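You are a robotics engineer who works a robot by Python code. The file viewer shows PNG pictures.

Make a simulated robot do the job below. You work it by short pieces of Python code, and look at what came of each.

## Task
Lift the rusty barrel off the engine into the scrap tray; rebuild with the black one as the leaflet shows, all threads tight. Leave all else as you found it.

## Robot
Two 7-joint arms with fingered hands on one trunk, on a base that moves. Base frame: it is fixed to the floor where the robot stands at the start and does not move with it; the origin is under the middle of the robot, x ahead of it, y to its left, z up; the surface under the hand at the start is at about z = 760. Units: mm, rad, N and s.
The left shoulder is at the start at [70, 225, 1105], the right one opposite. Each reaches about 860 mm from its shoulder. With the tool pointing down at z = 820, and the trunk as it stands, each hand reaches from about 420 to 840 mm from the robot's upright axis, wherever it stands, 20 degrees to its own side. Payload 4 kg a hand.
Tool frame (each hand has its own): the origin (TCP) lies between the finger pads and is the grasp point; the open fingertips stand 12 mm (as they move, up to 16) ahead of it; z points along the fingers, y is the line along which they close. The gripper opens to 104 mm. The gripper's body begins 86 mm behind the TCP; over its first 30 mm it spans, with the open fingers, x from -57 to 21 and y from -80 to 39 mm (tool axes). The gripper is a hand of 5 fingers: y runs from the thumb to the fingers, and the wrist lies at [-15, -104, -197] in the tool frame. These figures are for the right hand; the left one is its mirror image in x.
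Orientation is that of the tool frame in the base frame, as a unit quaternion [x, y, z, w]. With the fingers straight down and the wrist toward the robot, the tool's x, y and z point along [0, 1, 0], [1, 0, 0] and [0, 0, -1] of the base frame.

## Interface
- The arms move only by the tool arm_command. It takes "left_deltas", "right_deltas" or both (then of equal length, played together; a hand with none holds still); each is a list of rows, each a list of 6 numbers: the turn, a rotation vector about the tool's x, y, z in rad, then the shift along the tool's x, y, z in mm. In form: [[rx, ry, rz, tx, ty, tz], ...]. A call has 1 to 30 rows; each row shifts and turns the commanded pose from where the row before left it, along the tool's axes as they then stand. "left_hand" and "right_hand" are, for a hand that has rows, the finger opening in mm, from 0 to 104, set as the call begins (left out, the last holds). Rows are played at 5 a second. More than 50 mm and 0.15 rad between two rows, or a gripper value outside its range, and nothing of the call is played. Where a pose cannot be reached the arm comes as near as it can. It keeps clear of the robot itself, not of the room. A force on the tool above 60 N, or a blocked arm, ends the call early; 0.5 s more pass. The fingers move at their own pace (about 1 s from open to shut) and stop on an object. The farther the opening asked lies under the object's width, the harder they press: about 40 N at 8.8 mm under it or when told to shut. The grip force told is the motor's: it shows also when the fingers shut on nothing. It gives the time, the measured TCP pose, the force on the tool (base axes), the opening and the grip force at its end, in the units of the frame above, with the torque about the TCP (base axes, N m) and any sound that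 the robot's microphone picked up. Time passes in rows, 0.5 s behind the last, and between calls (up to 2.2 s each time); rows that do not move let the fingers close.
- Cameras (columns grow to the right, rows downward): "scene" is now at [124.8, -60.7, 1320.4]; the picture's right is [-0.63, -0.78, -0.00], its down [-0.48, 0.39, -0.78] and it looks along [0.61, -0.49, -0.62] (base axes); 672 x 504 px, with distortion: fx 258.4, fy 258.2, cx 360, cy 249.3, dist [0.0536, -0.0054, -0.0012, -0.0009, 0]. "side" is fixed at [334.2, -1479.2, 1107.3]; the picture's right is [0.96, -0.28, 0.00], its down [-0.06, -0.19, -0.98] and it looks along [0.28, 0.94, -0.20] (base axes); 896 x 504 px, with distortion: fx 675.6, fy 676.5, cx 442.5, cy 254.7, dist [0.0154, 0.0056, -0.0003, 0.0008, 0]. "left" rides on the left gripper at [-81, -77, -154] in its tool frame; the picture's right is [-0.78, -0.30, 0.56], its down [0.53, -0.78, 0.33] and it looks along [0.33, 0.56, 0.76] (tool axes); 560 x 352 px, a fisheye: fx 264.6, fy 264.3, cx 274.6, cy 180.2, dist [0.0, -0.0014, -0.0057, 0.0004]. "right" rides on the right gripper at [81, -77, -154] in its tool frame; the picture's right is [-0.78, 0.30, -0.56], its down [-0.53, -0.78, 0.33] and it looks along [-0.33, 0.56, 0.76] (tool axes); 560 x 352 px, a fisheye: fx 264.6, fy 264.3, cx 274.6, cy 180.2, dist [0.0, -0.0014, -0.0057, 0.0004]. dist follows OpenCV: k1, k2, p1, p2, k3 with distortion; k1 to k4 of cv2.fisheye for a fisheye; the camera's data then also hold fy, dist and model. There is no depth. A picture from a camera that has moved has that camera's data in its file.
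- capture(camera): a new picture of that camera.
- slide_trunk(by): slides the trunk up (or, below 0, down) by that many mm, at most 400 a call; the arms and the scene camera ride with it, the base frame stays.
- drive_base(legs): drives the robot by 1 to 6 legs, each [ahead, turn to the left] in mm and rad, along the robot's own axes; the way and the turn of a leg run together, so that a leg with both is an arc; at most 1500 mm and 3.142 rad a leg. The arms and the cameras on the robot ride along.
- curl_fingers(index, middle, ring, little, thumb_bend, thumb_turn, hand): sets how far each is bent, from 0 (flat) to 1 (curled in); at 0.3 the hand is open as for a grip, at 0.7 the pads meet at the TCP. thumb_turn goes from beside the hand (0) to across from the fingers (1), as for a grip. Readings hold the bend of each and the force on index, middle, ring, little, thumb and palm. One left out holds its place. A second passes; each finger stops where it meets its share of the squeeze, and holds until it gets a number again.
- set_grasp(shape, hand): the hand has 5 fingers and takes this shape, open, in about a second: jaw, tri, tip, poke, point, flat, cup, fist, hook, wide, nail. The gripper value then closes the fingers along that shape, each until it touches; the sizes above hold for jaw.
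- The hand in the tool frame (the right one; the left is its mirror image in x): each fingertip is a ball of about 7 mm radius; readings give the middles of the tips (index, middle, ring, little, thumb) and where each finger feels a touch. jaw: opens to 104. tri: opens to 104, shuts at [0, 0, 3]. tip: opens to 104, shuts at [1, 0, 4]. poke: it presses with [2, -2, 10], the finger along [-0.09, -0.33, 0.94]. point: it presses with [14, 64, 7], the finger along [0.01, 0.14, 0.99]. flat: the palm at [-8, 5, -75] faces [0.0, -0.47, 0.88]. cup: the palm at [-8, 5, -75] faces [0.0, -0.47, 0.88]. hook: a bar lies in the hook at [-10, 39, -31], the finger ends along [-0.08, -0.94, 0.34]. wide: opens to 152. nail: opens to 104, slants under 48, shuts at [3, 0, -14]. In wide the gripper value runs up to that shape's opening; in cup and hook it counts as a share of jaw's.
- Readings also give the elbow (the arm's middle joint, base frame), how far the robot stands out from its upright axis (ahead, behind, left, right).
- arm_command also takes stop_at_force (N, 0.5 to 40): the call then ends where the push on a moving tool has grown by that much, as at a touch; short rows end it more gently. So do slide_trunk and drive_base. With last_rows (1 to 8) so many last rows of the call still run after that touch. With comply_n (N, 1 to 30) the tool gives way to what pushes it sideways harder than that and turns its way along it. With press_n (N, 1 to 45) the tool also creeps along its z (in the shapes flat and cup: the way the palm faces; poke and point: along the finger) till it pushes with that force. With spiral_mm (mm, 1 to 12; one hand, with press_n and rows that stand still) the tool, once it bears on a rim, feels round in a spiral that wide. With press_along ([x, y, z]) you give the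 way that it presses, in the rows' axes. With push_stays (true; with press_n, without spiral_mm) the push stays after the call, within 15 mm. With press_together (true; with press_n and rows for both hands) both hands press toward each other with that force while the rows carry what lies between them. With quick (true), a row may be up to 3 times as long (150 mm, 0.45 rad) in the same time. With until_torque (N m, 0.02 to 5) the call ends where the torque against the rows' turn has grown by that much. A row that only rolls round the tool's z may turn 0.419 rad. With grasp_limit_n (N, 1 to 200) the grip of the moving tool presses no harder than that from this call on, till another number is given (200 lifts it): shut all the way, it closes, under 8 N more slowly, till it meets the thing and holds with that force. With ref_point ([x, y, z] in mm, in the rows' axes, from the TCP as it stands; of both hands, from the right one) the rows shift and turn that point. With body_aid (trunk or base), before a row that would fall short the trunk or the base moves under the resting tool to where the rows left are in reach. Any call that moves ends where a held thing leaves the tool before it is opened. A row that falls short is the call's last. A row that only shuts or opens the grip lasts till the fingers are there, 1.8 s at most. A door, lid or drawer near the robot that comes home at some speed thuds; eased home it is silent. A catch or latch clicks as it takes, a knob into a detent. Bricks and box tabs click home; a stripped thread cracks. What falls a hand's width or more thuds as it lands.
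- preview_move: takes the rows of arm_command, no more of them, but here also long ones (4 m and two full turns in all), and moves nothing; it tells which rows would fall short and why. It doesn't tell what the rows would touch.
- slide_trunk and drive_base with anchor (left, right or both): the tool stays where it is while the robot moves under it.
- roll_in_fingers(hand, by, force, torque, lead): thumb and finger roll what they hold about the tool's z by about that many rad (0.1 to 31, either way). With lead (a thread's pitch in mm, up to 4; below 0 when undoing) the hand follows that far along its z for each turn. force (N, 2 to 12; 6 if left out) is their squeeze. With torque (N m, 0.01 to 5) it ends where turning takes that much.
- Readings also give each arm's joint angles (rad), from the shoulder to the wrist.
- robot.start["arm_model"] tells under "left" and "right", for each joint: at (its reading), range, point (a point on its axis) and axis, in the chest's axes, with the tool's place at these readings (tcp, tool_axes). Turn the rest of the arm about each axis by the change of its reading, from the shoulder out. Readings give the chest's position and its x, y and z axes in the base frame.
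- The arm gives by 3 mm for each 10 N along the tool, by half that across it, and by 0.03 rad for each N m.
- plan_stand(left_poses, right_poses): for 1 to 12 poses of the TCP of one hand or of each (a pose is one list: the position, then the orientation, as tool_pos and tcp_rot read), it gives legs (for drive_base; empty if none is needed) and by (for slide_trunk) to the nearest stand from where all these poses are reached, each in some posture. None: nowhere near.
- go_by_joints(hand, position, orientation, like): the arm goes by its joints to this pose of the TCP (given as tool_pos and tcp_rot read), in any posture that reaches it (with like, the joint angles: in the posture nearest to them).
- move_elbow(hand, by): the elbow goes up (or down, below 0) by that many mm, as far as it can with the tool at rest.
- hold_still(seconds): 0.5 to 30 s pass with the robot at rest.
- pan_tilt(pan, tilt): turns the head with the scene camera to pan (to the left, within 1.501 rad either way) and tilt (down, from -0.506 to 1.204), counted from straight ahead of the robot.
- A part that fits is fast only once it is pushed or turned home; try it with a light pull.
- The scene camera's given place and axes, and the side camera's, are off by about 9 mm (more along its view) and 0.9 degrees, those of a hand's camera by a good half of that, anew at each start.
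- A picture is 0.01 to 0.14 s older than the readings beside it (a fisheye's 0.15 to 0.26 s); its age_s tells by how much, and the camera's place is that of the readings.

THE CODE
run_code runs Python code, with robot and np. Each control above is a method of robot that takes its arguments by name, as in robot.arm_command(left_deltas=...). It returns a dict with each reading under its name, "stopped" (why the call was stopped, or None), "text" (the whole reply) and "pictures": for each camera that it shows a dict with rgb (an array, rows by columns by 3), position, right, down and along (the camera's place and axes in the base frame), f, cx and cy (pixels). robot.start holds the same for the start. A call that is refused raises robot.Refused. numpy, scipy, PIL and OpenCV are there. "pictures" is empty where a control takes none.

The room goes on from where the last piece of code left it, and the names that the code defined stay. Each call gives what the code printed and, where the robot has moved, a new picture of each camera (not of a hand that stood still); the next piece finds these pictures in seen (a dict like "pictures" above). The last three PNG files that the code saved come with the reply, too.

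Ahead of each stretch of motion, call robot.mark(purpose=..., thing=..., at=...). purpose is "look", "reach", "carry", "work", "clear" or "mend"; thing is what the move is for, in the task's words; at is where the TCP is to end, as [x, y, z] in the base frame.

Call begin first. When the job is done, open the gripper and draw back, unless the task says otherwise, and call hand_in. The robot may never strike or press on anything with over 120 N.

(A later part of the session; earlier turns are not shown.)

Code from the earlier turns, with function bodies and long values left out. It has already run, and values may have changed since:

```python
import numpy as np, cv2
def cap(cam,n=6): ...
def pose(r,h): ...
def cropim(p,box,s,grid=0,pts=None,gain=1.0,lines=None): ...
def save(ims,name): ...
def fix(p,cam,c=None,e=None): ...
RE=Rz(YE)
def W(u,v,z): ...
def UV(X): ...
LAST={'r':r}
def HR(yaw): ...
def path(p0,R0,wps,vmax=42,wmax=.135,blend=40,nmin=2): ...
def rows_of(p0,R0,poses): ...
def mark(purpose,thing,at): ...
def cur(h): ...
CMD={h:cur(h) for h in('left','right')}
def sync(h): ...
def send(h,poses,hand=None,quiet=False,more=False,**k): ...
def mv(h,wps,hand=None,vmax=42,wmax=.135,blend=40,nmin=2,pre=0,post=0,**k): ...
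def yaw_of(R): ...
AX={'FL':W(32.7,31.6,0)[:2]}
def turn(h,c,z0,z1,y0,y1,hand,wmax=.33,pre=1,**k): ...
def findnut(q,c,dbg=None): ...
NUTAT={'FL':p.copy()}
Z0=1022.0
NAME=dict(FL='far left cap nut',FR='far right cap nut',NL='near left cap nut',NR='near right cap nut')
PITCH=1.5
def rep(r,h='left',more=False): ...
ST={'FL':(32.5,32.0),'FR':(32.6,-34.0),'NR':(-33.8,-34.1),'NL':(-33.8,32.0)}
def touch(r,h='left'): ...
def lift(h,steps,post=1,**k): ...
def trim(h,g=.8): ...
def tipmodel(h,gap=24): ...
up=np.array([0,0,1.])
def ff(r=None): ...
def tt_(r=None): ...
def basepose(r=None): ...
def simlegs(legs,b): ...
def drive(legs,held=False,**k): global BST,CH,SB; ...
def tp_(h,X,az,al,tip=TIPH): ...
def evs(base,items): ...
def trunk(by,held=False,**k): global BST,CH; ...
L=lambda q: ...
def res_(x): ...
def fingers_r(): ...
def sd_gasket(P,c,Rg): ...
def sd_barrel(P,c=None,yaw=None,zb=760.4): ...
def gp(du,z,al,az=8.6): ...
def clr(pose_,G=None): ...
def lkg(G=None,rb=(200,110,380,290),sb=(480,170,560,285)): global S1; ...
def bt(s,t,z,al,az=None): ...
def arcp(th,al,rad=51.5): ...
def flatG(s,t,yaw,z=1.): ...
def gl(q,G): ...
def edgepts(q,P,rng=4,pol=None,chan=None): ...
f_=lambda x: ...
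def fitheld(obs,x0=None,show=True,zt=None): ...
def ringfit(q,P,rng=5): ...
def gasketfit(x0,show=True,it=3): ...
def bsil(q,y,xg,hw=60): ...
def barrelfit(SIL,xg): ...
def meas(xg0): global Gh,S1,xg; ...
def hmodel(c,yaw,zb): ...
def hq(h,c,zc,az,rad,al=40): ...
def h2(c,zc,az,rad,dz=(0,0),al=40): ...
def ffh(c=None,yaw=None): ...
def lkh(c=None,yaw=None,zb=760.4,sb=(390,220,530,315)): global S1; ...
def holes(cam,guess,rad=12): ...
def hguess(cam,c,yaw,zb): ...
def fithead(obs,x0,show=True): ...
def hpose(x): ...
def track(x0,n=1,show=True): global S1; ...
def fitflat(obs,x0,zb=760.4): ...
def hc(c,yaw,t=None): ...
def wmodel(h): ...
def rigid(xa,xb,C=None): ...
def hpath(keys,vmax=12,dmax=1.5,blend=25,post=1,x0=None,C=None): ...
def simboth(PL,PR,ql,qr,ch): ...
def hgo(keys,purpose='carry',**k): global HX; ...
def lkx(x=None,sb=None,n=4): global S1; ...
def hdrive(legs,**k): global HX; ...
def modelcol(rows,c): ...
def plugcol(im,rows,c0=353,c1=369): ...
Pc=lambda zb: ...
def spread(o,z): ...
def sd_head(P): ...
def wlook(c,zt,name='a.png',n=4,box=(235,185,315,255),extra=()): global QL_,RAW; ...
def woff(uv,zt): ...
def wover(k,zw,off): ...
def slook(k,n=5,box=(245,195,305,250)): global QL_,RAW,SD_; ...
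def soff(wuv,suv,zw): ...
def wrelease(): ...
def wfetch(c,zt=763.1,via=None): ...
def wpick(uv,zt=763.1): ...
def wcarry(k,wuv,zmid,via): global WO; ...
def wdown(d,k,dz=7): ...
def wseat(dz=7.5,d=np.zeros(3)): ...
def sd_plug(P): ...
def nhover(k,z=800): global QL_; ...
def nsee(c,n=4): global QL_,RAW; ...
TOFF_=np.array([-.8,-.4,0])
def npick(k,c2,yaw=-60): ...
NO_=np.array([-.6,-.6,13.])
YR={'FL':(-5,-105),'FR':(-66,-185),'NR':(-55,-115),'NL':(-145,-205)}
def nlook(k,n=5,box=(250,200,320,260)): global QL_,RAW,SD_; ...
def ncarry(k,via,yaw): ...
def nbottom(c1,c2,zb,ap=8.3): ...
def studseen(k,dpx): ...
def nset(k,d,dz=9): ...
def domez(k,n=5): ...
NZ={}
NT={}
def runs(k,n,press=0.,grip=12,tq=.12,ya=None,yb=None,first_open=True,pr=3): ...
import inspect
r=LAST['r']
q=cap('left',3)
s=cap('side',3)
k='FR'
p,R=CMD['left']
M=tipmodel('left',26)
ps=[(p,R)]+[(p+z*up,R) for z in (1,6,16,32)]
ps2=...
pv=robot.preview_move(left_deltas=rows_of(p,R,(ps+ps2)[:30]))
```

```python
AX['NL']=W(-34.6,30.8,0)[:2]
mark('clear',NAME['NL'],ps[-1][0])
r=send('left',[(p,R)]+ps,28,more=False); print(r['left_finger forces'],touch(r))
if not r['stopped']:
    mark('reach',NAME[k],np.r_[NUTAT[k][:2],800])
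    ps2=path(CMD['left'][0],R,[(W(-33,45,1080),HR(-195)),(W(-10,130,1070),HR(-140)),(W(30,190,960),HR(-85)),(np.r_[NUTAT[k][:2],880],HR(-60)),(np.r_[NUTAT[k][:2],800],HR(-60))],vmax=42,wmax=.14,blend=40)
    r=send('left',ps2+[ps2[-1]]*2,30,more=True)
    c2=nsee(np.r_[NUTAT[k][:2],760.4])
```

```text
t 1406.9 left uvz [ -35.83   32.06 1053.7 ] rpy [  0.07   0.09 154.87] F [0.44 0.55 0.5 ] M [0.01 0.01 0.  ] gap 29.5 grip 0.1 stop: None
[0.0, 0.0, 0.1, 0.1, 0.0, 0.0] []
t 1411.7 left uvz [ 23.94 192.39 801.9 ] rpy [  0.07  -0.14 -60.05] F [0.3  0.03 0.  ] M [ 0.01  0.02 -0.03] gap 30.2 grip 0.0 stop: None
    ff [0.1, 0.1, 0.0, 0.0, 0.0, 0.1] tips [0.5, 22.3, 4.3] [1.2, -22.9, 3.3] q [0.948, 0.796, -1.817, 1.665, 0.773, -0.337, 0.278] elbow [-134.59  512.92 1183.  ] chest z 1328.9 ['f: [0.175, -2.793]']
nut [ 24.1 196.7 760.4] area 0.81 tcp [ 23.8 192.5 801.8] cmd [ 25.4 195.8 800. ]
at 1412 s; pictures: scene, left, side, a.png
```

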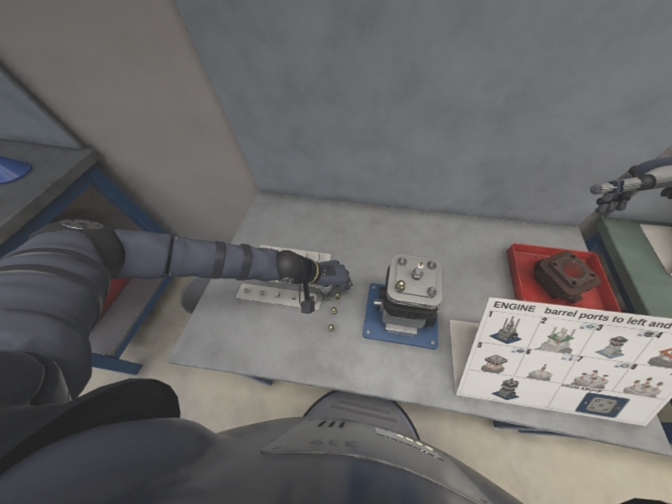

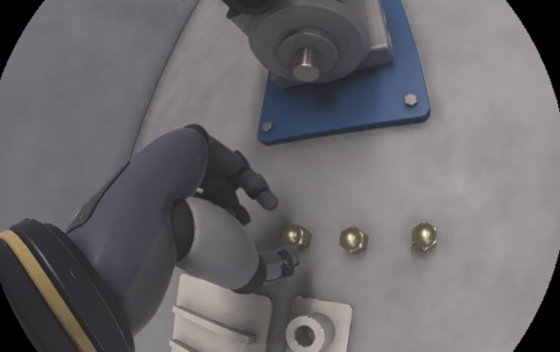

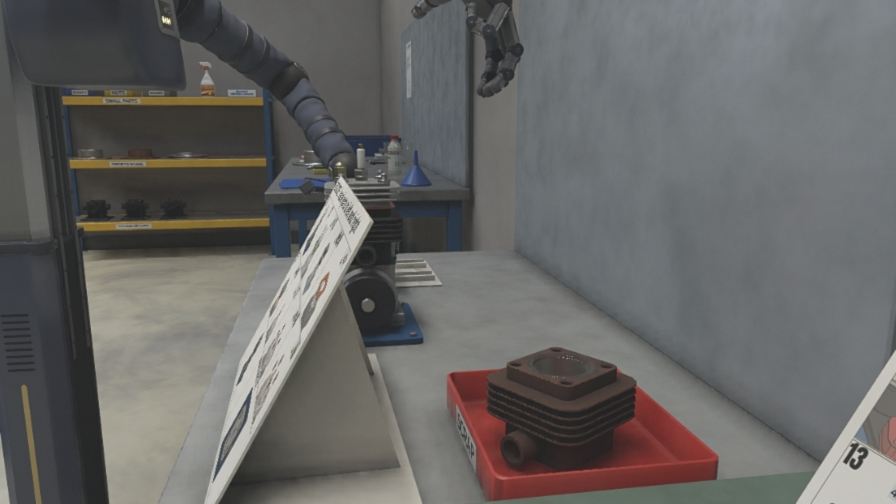

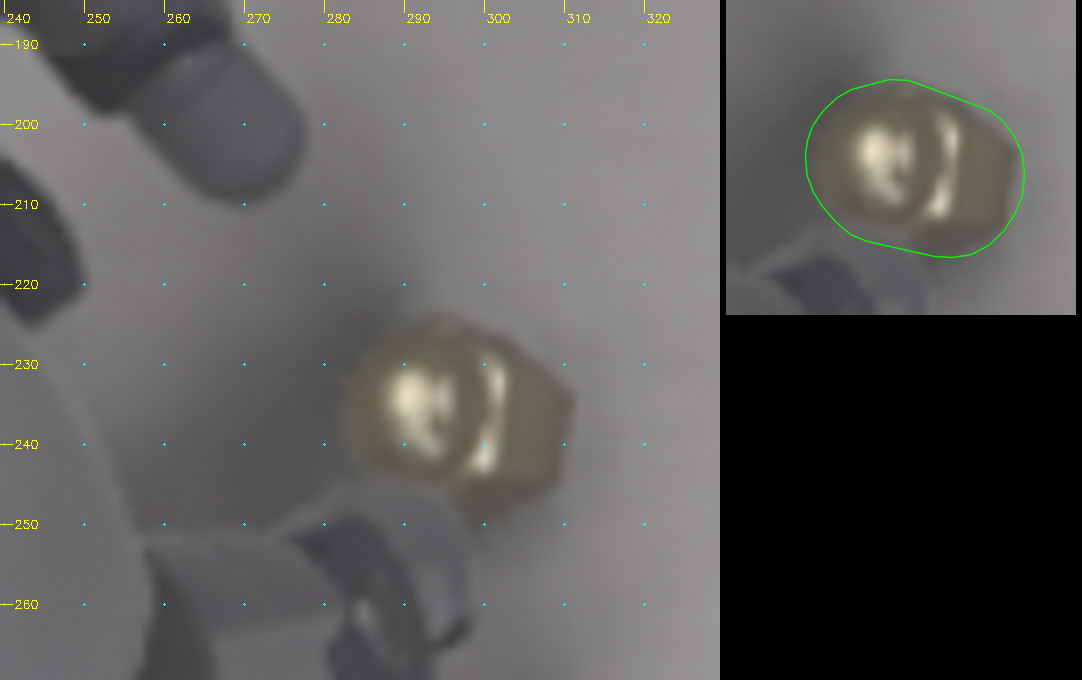

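```python
def npick(k,c2,yaw=-60,zg=773.5):
    trim('left',.9); R=HR(yaw); p=np.r_[(c2-R@TOFF_)[:2],zg]; mark('reach',NAME[k],p)
    r=send('left',[(p+z*up,R) for z in (20,11,5,1.5,0,0)],quiet=True)
    r=send('left',[(p,R)],0,grasp_limit_n=12); print(r['left_finger forces'],r['left_fingertips'][0],r['left_fingertips'][4],touch(r))
    z0=cur('left')[0][2]
    mark('carry',NAME[k],p+35*up); r=lift('left',[3,8,12,12],post=2,quiet=True); print(r['left_finger forces'],touch(r))
    p,R=cur('left'); hb=z0-760.4; c=nsee(np.r_[(p+R@TOFF_)[:2],p[2]-hb]); off=R.T@(c-p); print('off',np.round(off,1)); return off
NO_=npick(k,c2)
```

```text
t 1414.0 left uvz [ 26.3  192.85 772.8 ] rpy [  0.18  -0.18 -59.93] F [ 0.13 -0.29  2.5 ] M [-0.02  0.02 -0.03] gap 17.0 grip 0.0 stop: None
[2.0, 0.0, 0.0, 0.1, 0.1, 0.1] [-0.1, 16.1, 3.6] [-0.2, -16.0, 3.3] ['left_touch: [[-2.3, 17.2, 11.4], -, -, -, -]']
[11.3, 0.0, 0.0, 0.0, 11.4, 0.1] ['left_touch: [[0.2, 7.6, 4.5], -, -, -, [-0.8, -8.3, 3.1]]']
nut [ 24.5 193.4 793.2] area 0.81 tcp [ 25.1 192.9 806.1] cmd [ 25.  196.7 808.5]
off [-0.3 -0.8 12.9]
at 1415 s; pictures: scene, left, side, a.png
```

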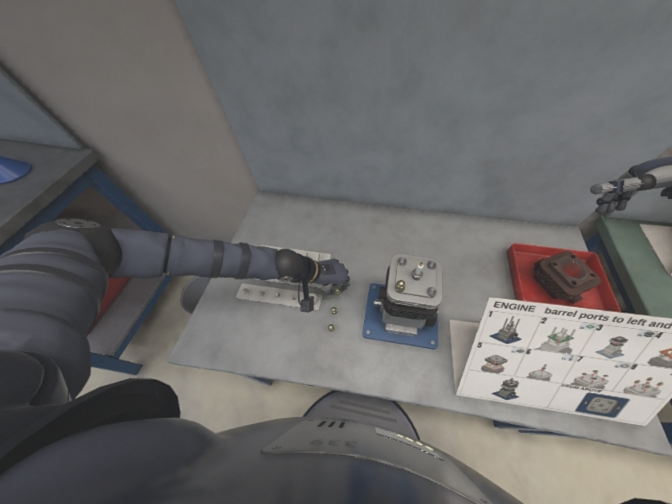

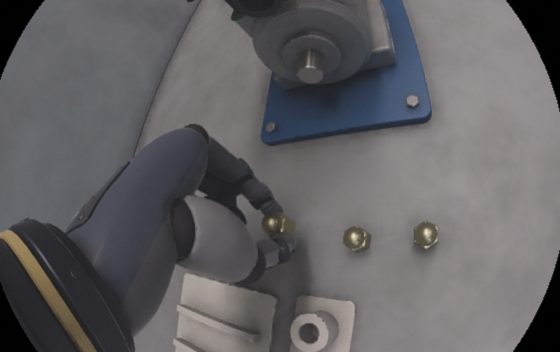

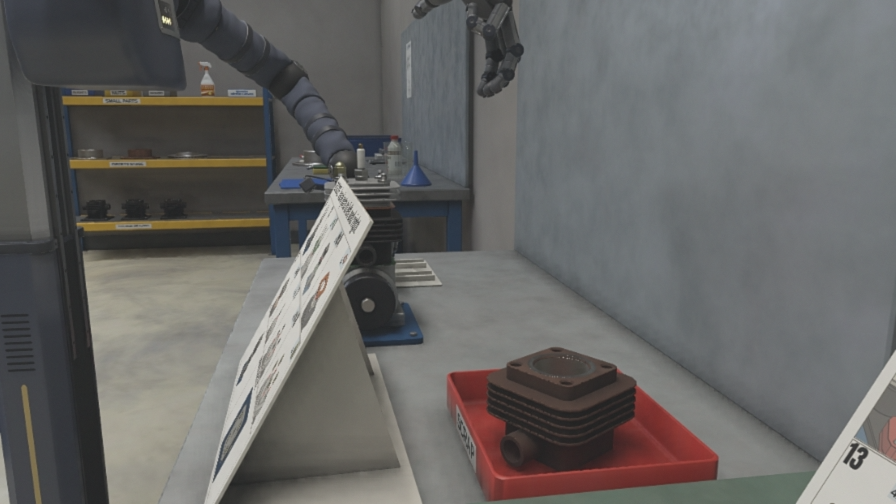

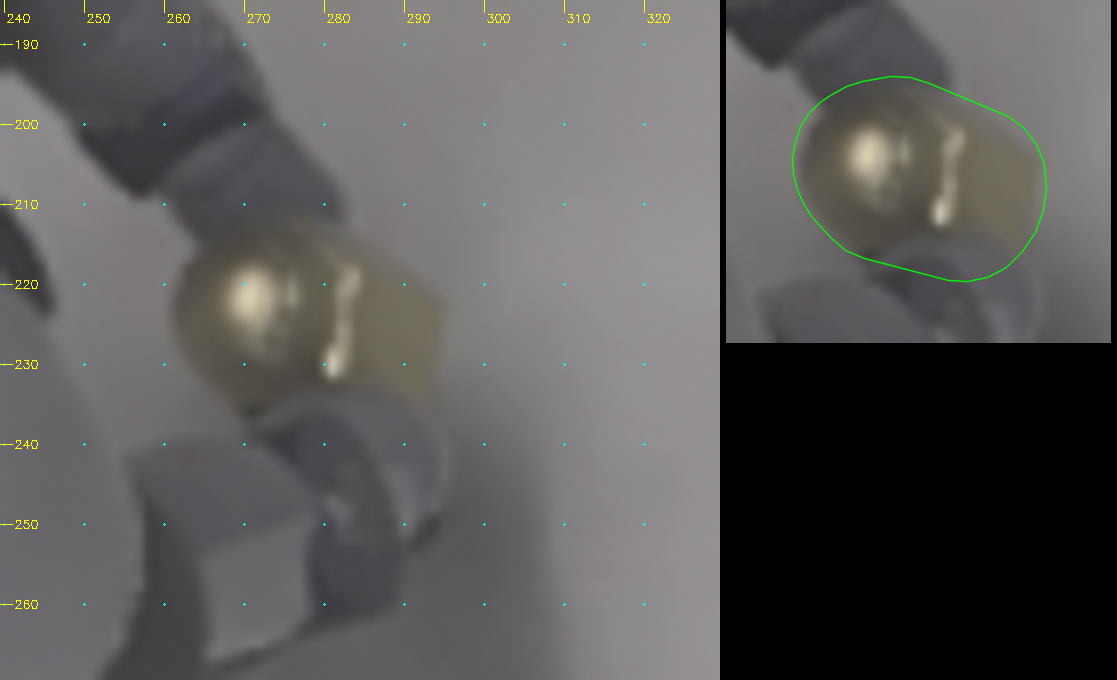

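```python
trim('left',.6)
via=[(W(45,150,1070),HR(-62)),(W(58,20,1075),HR(-66))]
p,R=CMD['left']; R1=HR(-66); tg=W(*ST[k],1024.5)-R1@NO_
ps=path(p,R,[(np.r_[p[:2],910],R)]+via+[(tg+40*up,R1),(tg+6*up,R1)],vmax=42,wmax=.14,blend=40)
M=tipmodel('left',16); print(len(ps),[int((sd_plug(a+M[:,:3]@b.T)-M[:,3]).min()) for a,b in ps])
print([np.round(UV(a)).tolist() for a,b in ps])
```

```text
14 [142, 142, 141, 135, 127, 121, 117, 104, 78, 59, 43, 24, 17, 11]
[[25.0, 194.0, 825.0], [25.0, 194.0, 861.0], [26.0, 193.0, 900.0], [29.0, 186.0, 939.0], [33.0, 176.0, 977.0], [38.0, 165.0, 1014.0], [43.0, 153.0, 1050.0], [47.0, 128.0, 1069.0], [51.0, 90.0, 1072.0], [55.0, 51.0, 1074.0], [52.0, 12.0, 1075.0], [38.0, -24.0, 1076.0], [33.0, -35.0, 1059.0], [33.0, -35.0, 1043.0]]
at 1415 s; pictures: none, as the robot has not moved
```

```python
r=ncarry(k,via,-66)
```

```text
19 10
t 1419.3 left uvz [  33.33  -33.95 1036.3 ] rpy [  0.16  -0.28 -65.76] F [-0.3  -0.03 -0.3 ] M [ 0.01  0.02 -0.01] gap 12.0 grip 11.8 stop: None
    ff [10.9, 0.0, 0.1, 0.0, 10.9, 0.1] tips [-1.2, 11.6, 3.4] [-0.9, -14.0, 2.6] q [1.44, 0.335, -1.709, 1.841, 1.063, -0.852, 0.567] elbow [ -15.73  375.84 1280.9 ] chest z 1323.0 ['f: [3.142, -2.618]']
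['left_touch: [[-1.1, 8.0, 3.5], -, -, -, [-1.1, -8.9, 3.5]]']
tcp [  33.3  -34.1 1036.4] cmd [  33.2  -34.6 1037.4]
at 1419 s; pictures: scene, left, side, a.png
```

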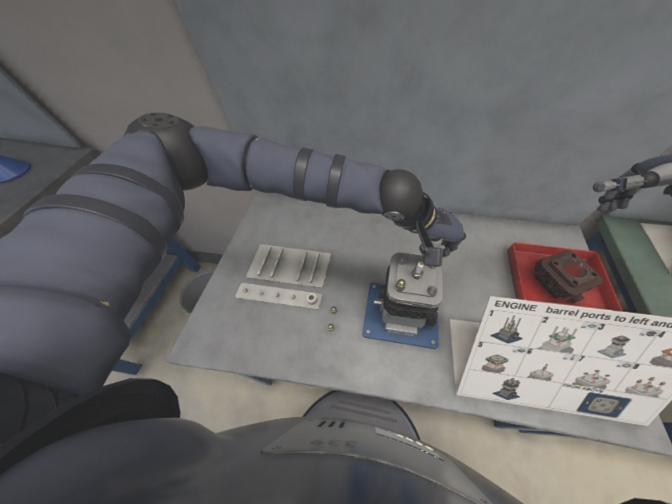

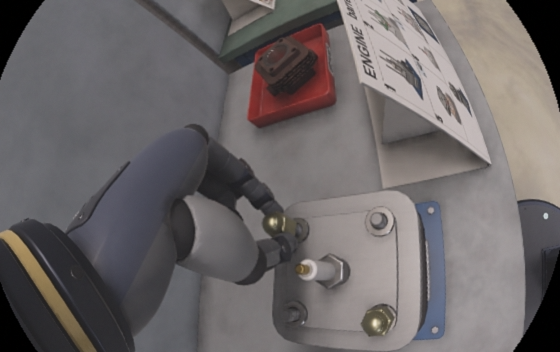

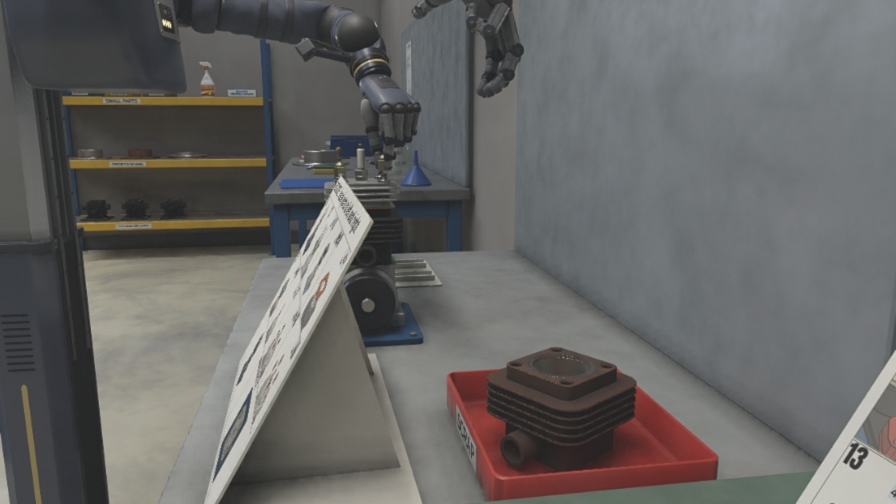

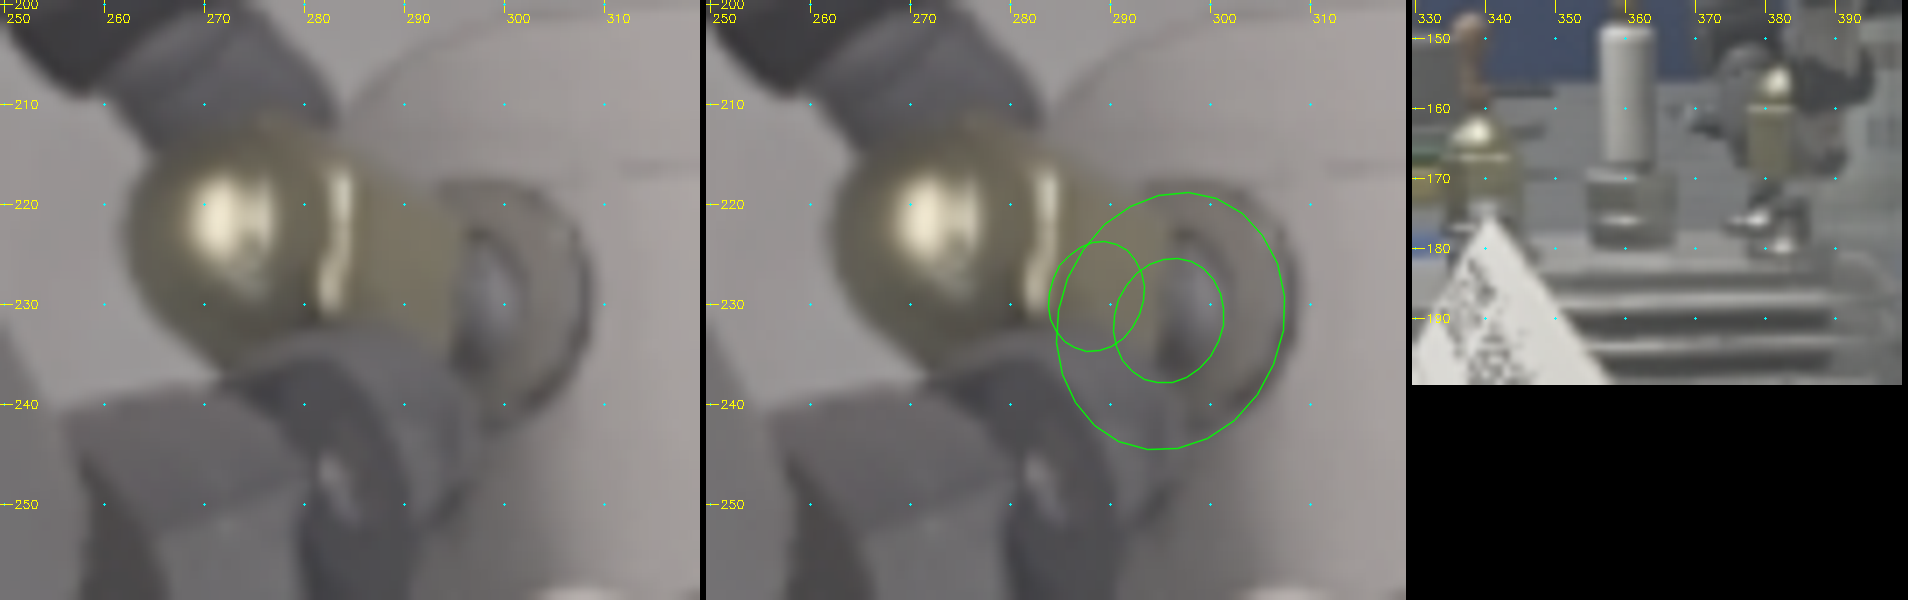

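```python
p,R=cur('left'); zb=p[2]-12.9
nb=nbottom((296.2,221.8),(294.6,234.2),zb); s=studseen(k,(.8,-1.6))
c3,ar=findnut(QL_,np.r_[(p+R@NO_)[:2],zb]); print('findnut',UV(c3),ar,'model',UV(p+R@NO_))
print('d1',RE.T@(s-nb),'d2',RE.T@(s-c3))
```

```text
side 9.2 nut bottom [  32.6  -34.5 1023.5]
stud [  31.9  -35.2 1008.5]
findnut [  31.9   -35.11 1023.49] 0.8186042073167565 model [  32.74  -33.61 1023.48]
d1 [ -0.68  -0.74 -14.99] d2 [  0.01  -0.13 -14.99]
at 1419 s; pictures: none, as the robot has not moved
```

```python
d=RE@np.array([-.4,-.5,0]); r=nset(k,d,dz=10)
```

```text
t 1421.3 left uvz [  32.42  -34.76 1028.5 ] rpy [  0.13  -0.39 -65.76] F [1.58 0.27 0.5 ] M [-0.01  0.03  0.01] gap 10.6 grip 12.3 stop: None
[11.9, 0.1, 0.0, 0.0, 11.0, 0.0] ['left_touch: [[-0.2, 7.5, 4.2], -, -, -, [-1.2, -8.8, 2.6]]']
tcp [  32.4  -35.2 1027.7] cmd [  32.8  -35.1 1027.4]
at 1421 s; pictures: scene, left, side, a.png
```

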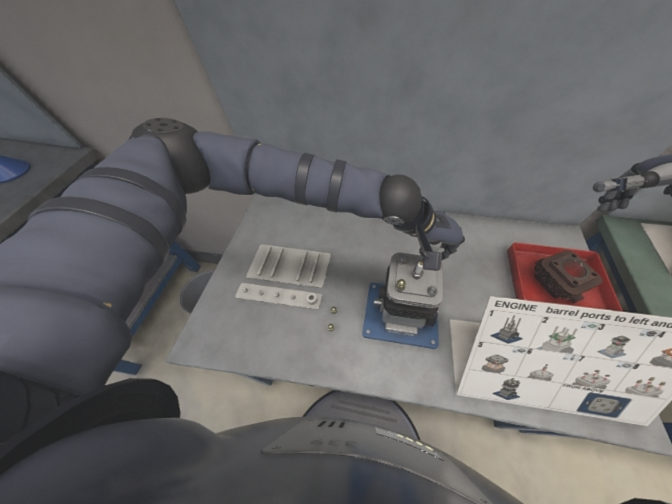

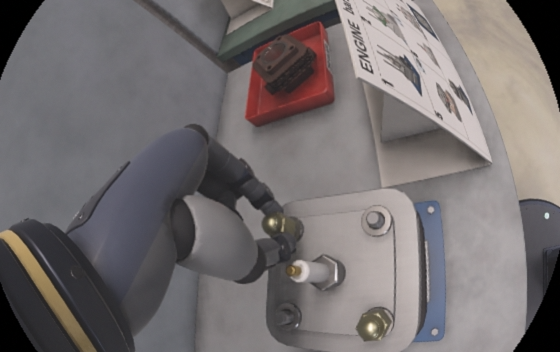

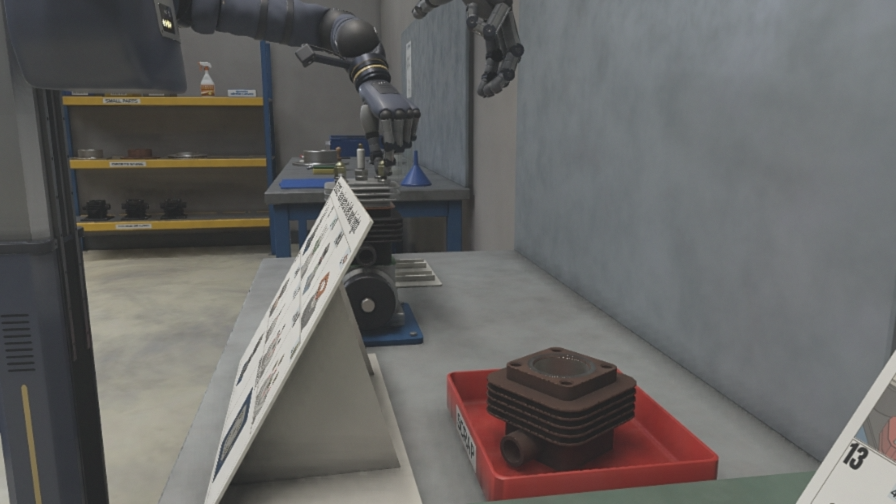

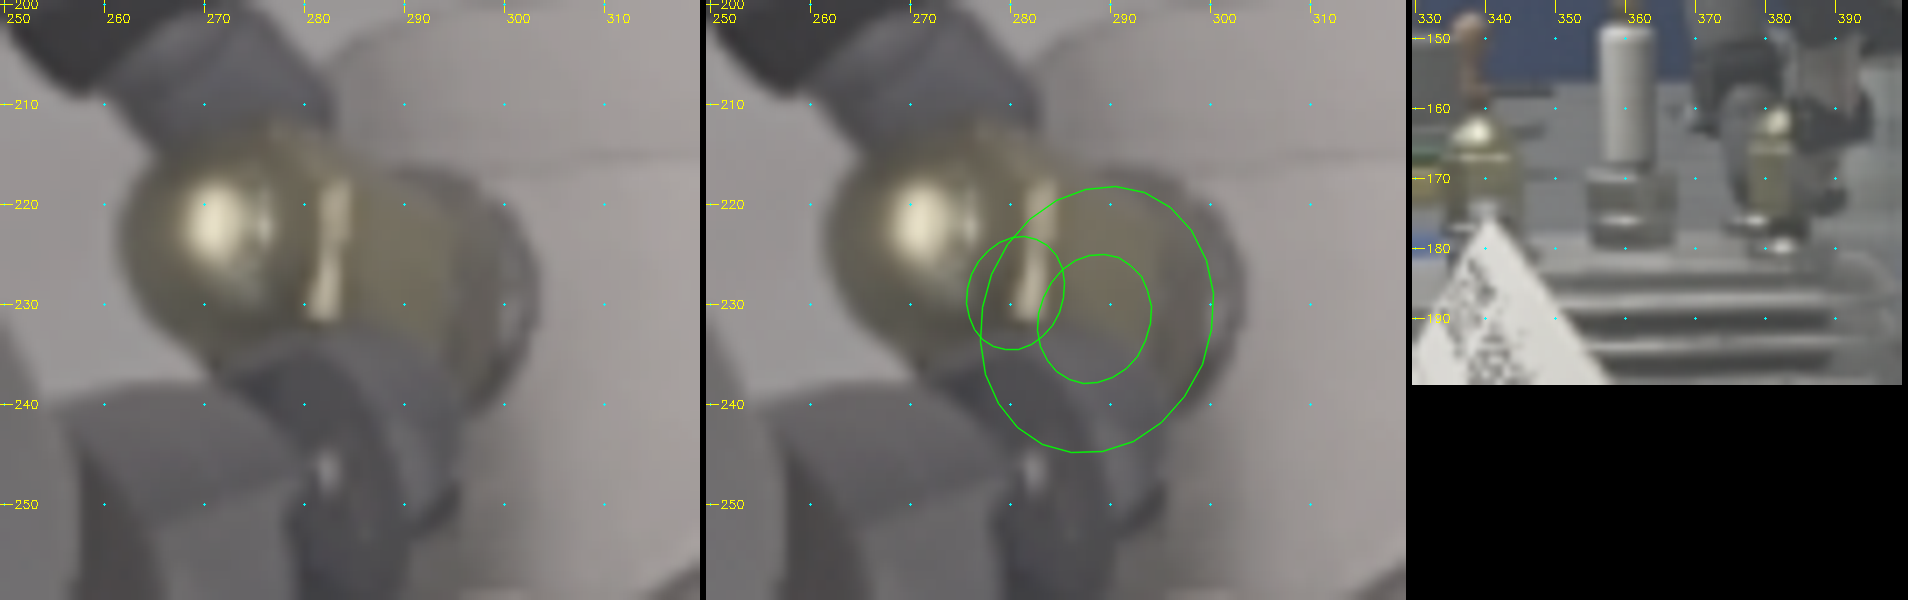

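```python
AX[k]=CMD['left'][0][:2]+(RE@np.array([.15,0,0]))[:2]; NZ[k]=1027.; NT[k]=0
mark('work',NAME[k],np.r_[AX[k],Z0])
print(domez(k))
r=turn('left',AX[k],CMD['left'][0][2],1025.7,-66,-185,None,wmax=.3,pre=0,until_torque=.08)
NT[k]=119; NZ[k]=1026.5
print(r['left_finger forces'],touch(r),domez(k)); nlook(k)
```

```text
(161.88, 382, 169)
t 1423.3 left uvz [  32.    -35.51 1026.8 ] rpy [  0.41   0.08 175.02] F [-0.88 -0.2   1.9 ] M [0.01 0.03 0.01] gap 11.1 grip 11.8 stop: None
[12.4, 0.1, 0.0, 0.1, 11.0, 0.1] ['left_touch: [[-1.7, 9.1, 3.9], -, -, -, [0.6, -8.7, 2.3]]'] (154.61, 380, 135)
tcp [  32.1  -35.2 1027.7] cmd [  32.9  -35.1 1025.7]
at 1423 s; pictures: scene, left, side, a.png
```

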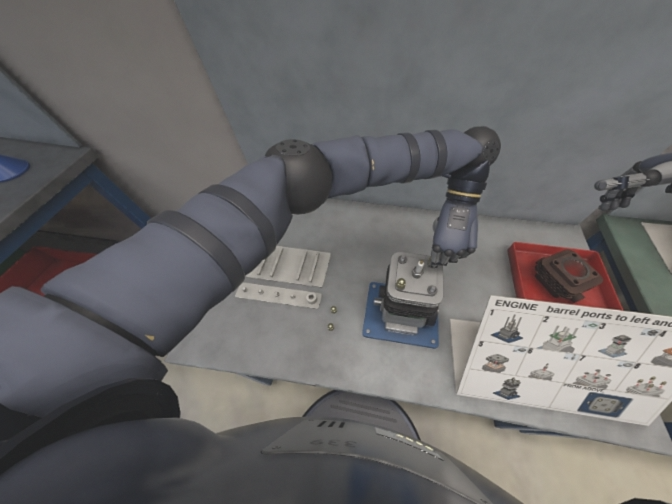

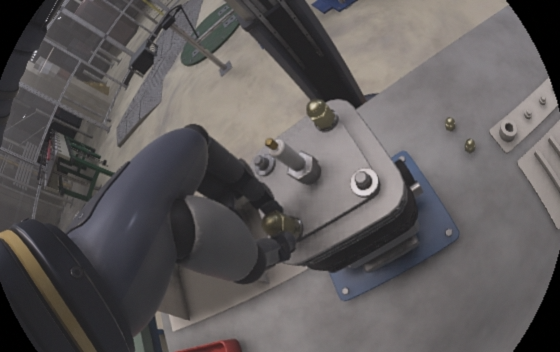

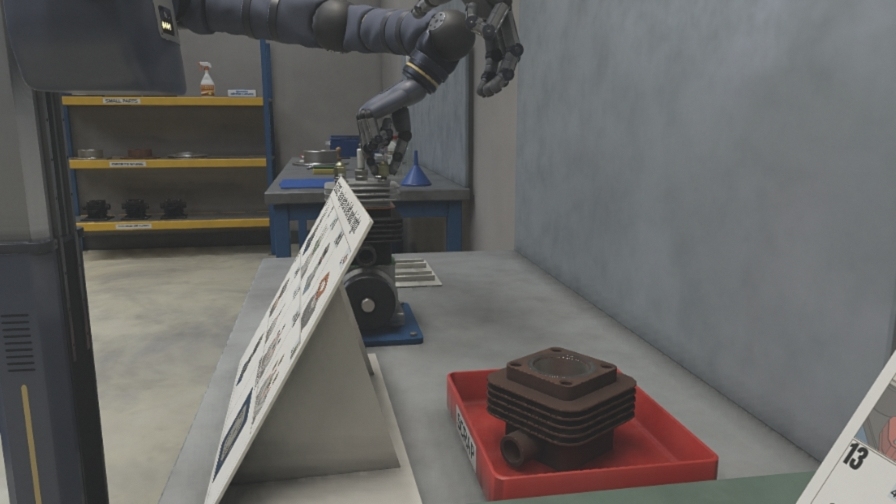

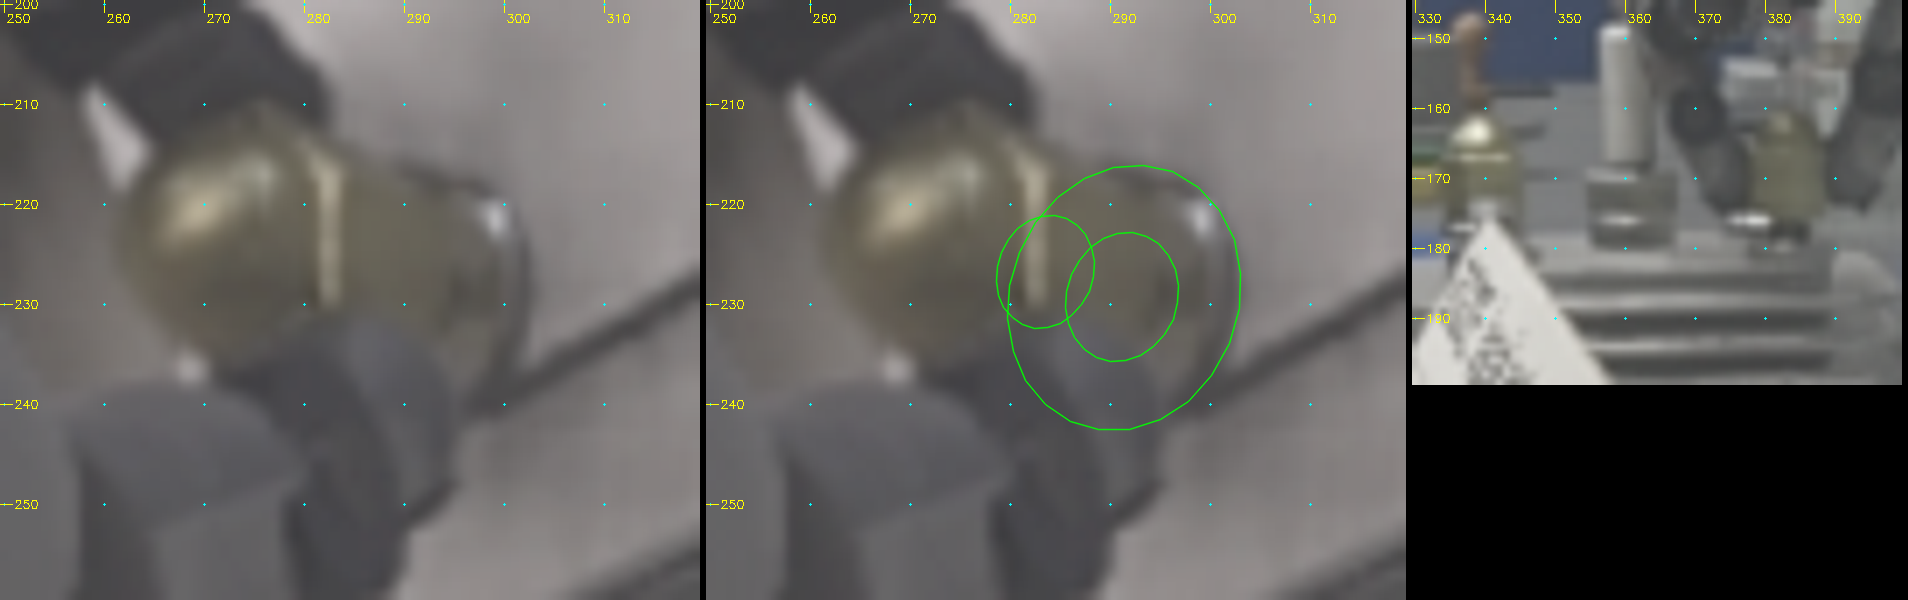

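```python
def runs(k,n,press=0.,grip=12,tq=.07,ya=None,yb=None,first_open=True):
    ya=YR[k][0] if ya is None else ya; yb=YR[k][1] if yb is None else yb
    for i in range(n):
        c=AX[k]; z=NZ[k]; y0=yaw_of(CMD['left'][1]); y0=y0-360 if y0>90 else y0
        dz=None
        if i or first_open:
            r=turn('left',c,CMD['left'][0][2],z,y0,ya,25,wmax=.4,quiet=True)
            if r['stopped']: return 'stopped (back)'
            dz=domez(k,3)
        d=PITCH*abs(yb-ya)/360
        r=turn('left',c,z,z-d-press,ya,yb,0,wmax=.36,grasp_limit_n=grip,quiet=True,until_torque=tq)
        y1=yaw_of(pose(r,'left')[1]); y1=y1-360 if y1>90 else y1
        NT[k]+=ya-y1; NZ[k]=max(z-PITCH*(ya-y1)/360,Z0)
        Fb=np.array(r['left_ft_force']); F=RE.T@Fb
        if not r['stopped']: AX[k]=c+np.clip(.12*Fb[:2],-.3,.3)
        print(i,'t',r['time_s'],'dome before',dz,'turned %.0f'%NT[k],'z %.1f/%.1f'%(NZ[k],r['left_tool_pos'][2]),'F',np.round(F,1),'Mz',r['left_moment'][2],'gap',r['left_finger_gap'])
        if r['stopped']: return 'stopped'
        if r['left_moment'][2]>=.08: return 'snug'
        if np.hypot(*F[:2])>6: return 'side force'
    return 'on'
print(runs(k,4,press=.7)); nlook(k)
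```

```text
0 t 1429.0 dome before (162.23, 382, 204) turned 238 z 1026.0/1026.0 F [-0.6 -3.8  0.6] Mz 0.03 gap 16.2
1 t 1434.8 dome before (162.52, 382, 194) turned 357 z 1025.5/1025.2 F [-2.1 -1.1  0.1] Mz 0.06 gap 13.5
2 t 1440.2 dome before (162.9, 382, 197) turned 476 z 1025.0/1024.2 F [-1.9 -2.5  0.1] Mz 0.0 gap 13.4
3 t 1446.2 dome before (163.15, 382, 196) turned 595 z 1024.5/1025.1 F [ 0.9 -0.9  1.4] Mz 0.01 gap 14.9
on
tcp [  32.1  -35.6 1024.2] cmd [  32.4  -35.8 1023.8]
at 1446 s; pictures: scene, left, side, a.png
```

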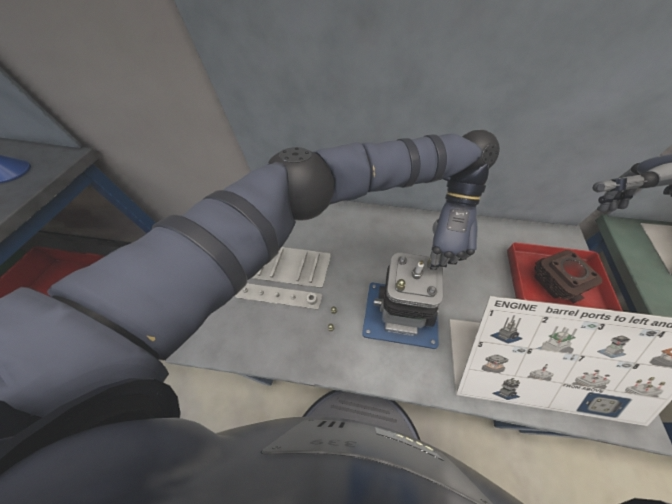

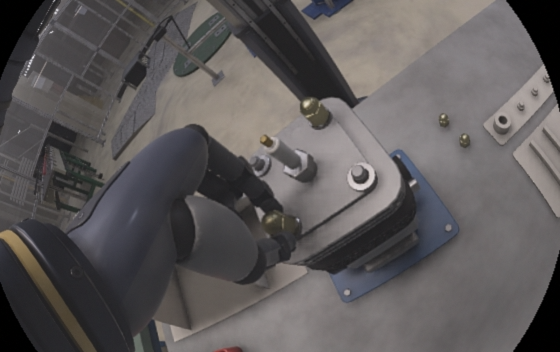

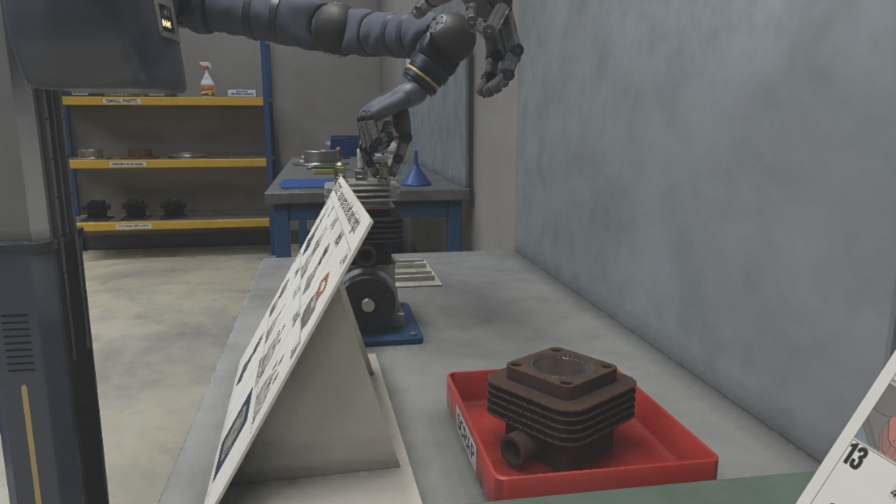

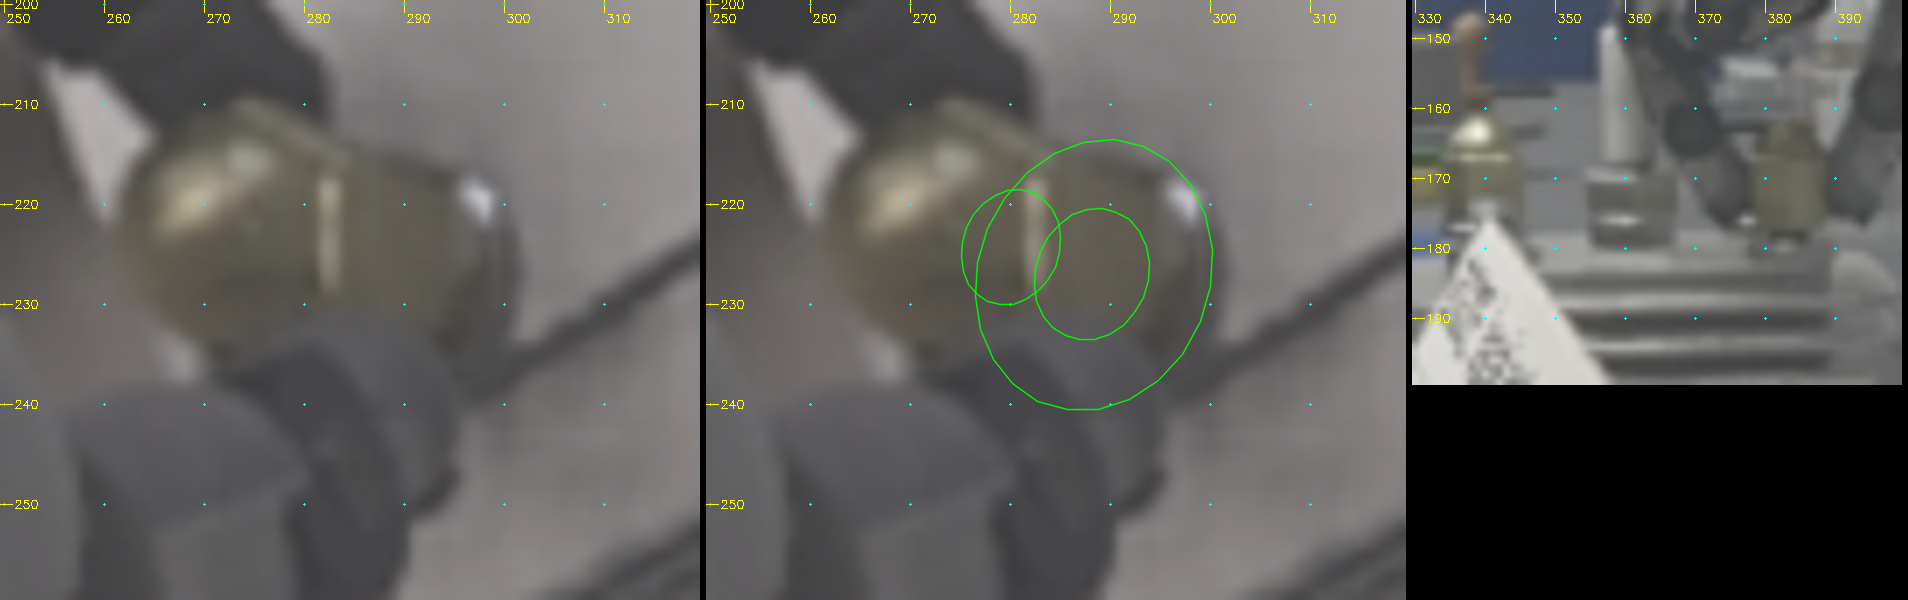

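```python
print(runs(k,8,press=.3,tq=.08)); nlook(k)
```

```text
0 t 1451.9 dome before (163.48, 382, 198) turned 714 z 1024.0/1023.1 F [-2.6 -1.8  0.8] Mz 0.04 gap 14.8
1 t 1457.4 dome before (163.68, 383, 199) turned 833 z 1023.5/1023.3 F [-1.8 -0.6 -0.8] Mz -0.01 gap 14.7
2 t 1463.8 dome before (164.09, 382, 216) turned 951 z 1023.0/1022.5 F [-0.2 -1.4 -0.4] Mz 0.0 gap 12.0
3 t 1469.5 dome before (164.36, 383, 211) turned 1070 z 1022.5/1022.8 F [ 4.  -1.1 -0.5] Mz 0.0 gap 11.5
4 t 1475.3 dome before (164.69, 383, 193) turned 1189 z 1022.0/1020.7 F [ 0.2 -2.1  0.4] Mz -0.01 gap 13.4
5 t 1481.6 dome before (165.16, 382, 203) turned 1308 z 1022.0/1020.5 F [ 0.1  1.1 -0.2] Mz 0.02 gap 9.6
6 t 1488.0 dome before (165.39, 383, 198) turned 1427 z 1022.0/1021.2 F [-3.   0.6 -1.2] Mz 0.02 gap 13.6
t 1494.6 left uvz [  30.43  -30.45 1020.6 ] rpy [ -0.17  -0.48 175.91] F [-1.33  3.88  0.9 ] M [ 0.02 -0.02  0.01] gap 6.9 grip 12.2 stop: stopped in row 8 (left hand): the torque grew by the amount asked; the commanded pose is now the measured one
7 t 1494.6 dome before (165.76, 382, 194) turned 1545 z 1022.0/1020.6 F [-1.3  3.9  0.9] Mz 0.01 gap 6.9
stopped
tcp [  30.9  -30.1 1020.4] cmd [  30.9  -30.1 1020.4]
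at 1495 s; pictures: scene, left, side, a.png
```

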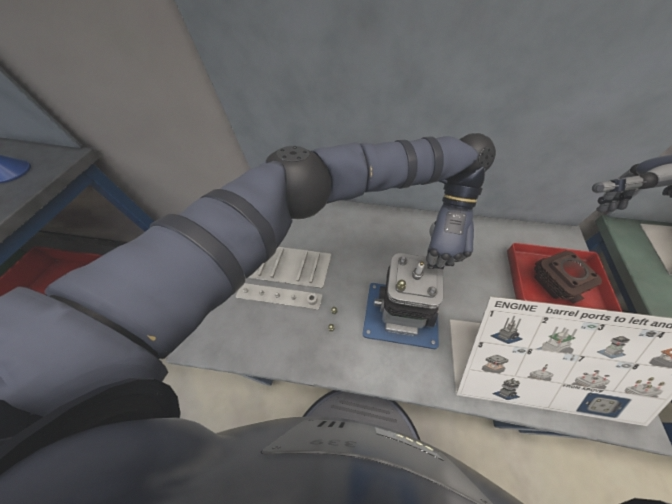

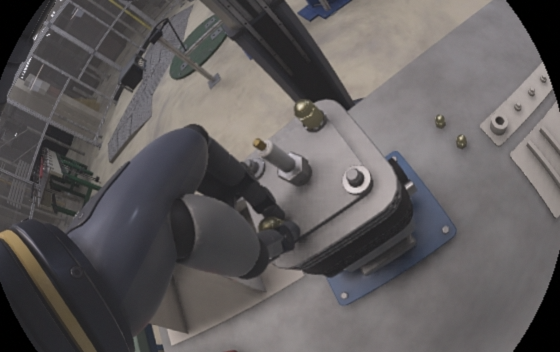

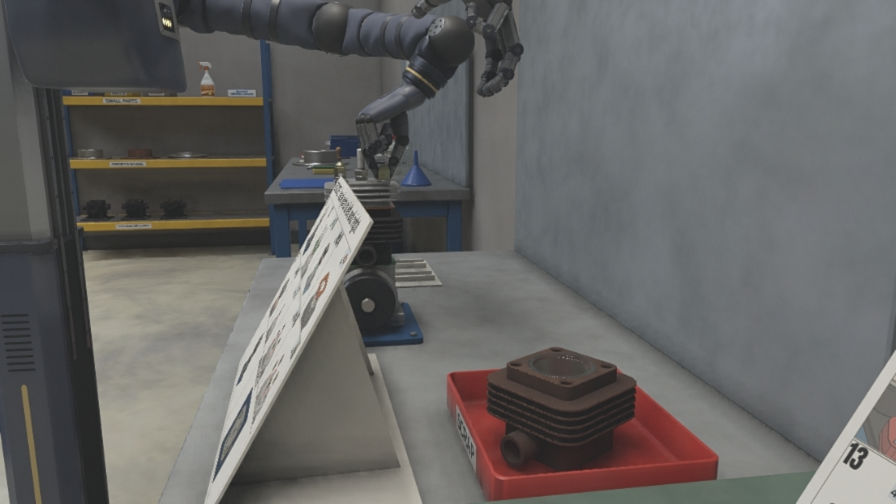

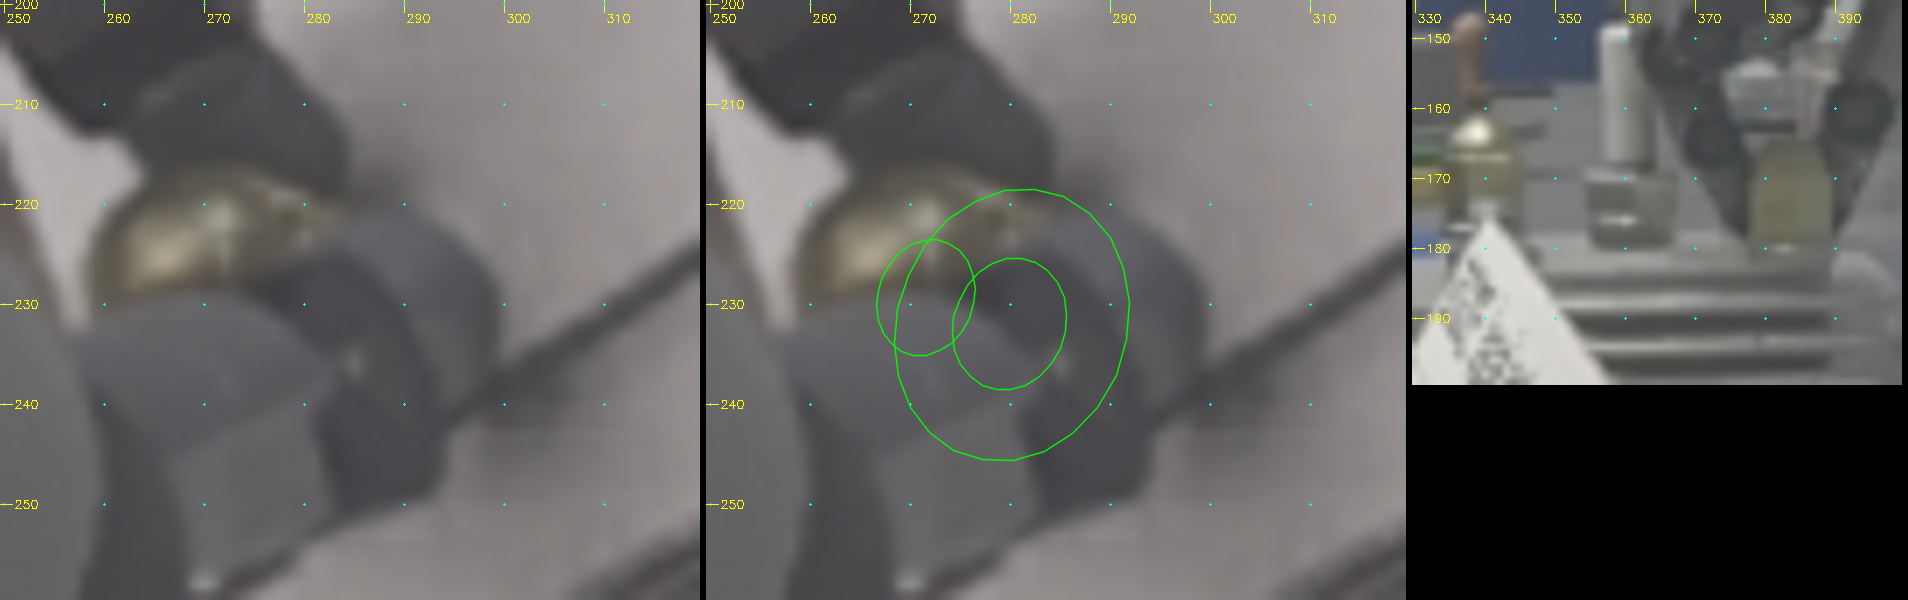

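```python
print(LAST['r']['left_fingertips'],LAST['r']['left_finger forces'])
AX['FR']=W(32.0,-35.2,0)[:2]
k='NR'
p,R=CMD['left']; M=tipmodel('left',28)
dd=np.r_[AX['FR']-p[:2],0]
ps=[(p,R),(p+.5*dd,R)]+[(p+dd+z*up,R) for z in (3,12,28)]
ps2=path(ps[-1][0],R,[(W(40,-33,1085),HR(-180)),(W(50,50,1085),HR(-150)),(W(30,150,1065),HR(-110)),(W(-10,195,960),HR(-80)),(np.r_[NUTAT[k][:2],880],HR(-60)),(np.r_[NUTAT[k][:2],800],HR(-60))],vmax=42,wmax=.14,blend=40)
print([int((sd_plug(a+M[:,:3]@b.T)-M[:,3]).min()) for a,b in ps+ps2],len(ps2))
```

```text
[[-1.8, 6.9, 2.9], [9.4, -2.6, -59.0], [24.6, -5.5, -64.5], [37.1, -6.3, -70.4], [-4.7, -8.7, 2.1]] [9.4, 0.0, 0.0, 0.1, 9.6, 0.1]
[4, 7, 10, 14, 14, 20, 24, 18, 24, 33, 44, 55, 68, 82, 95, 103, 108, 114, 124, 131, 133, 136, 136, 136, 136] 20
at 1495 s; pictures: none, as the robot has not moved
```

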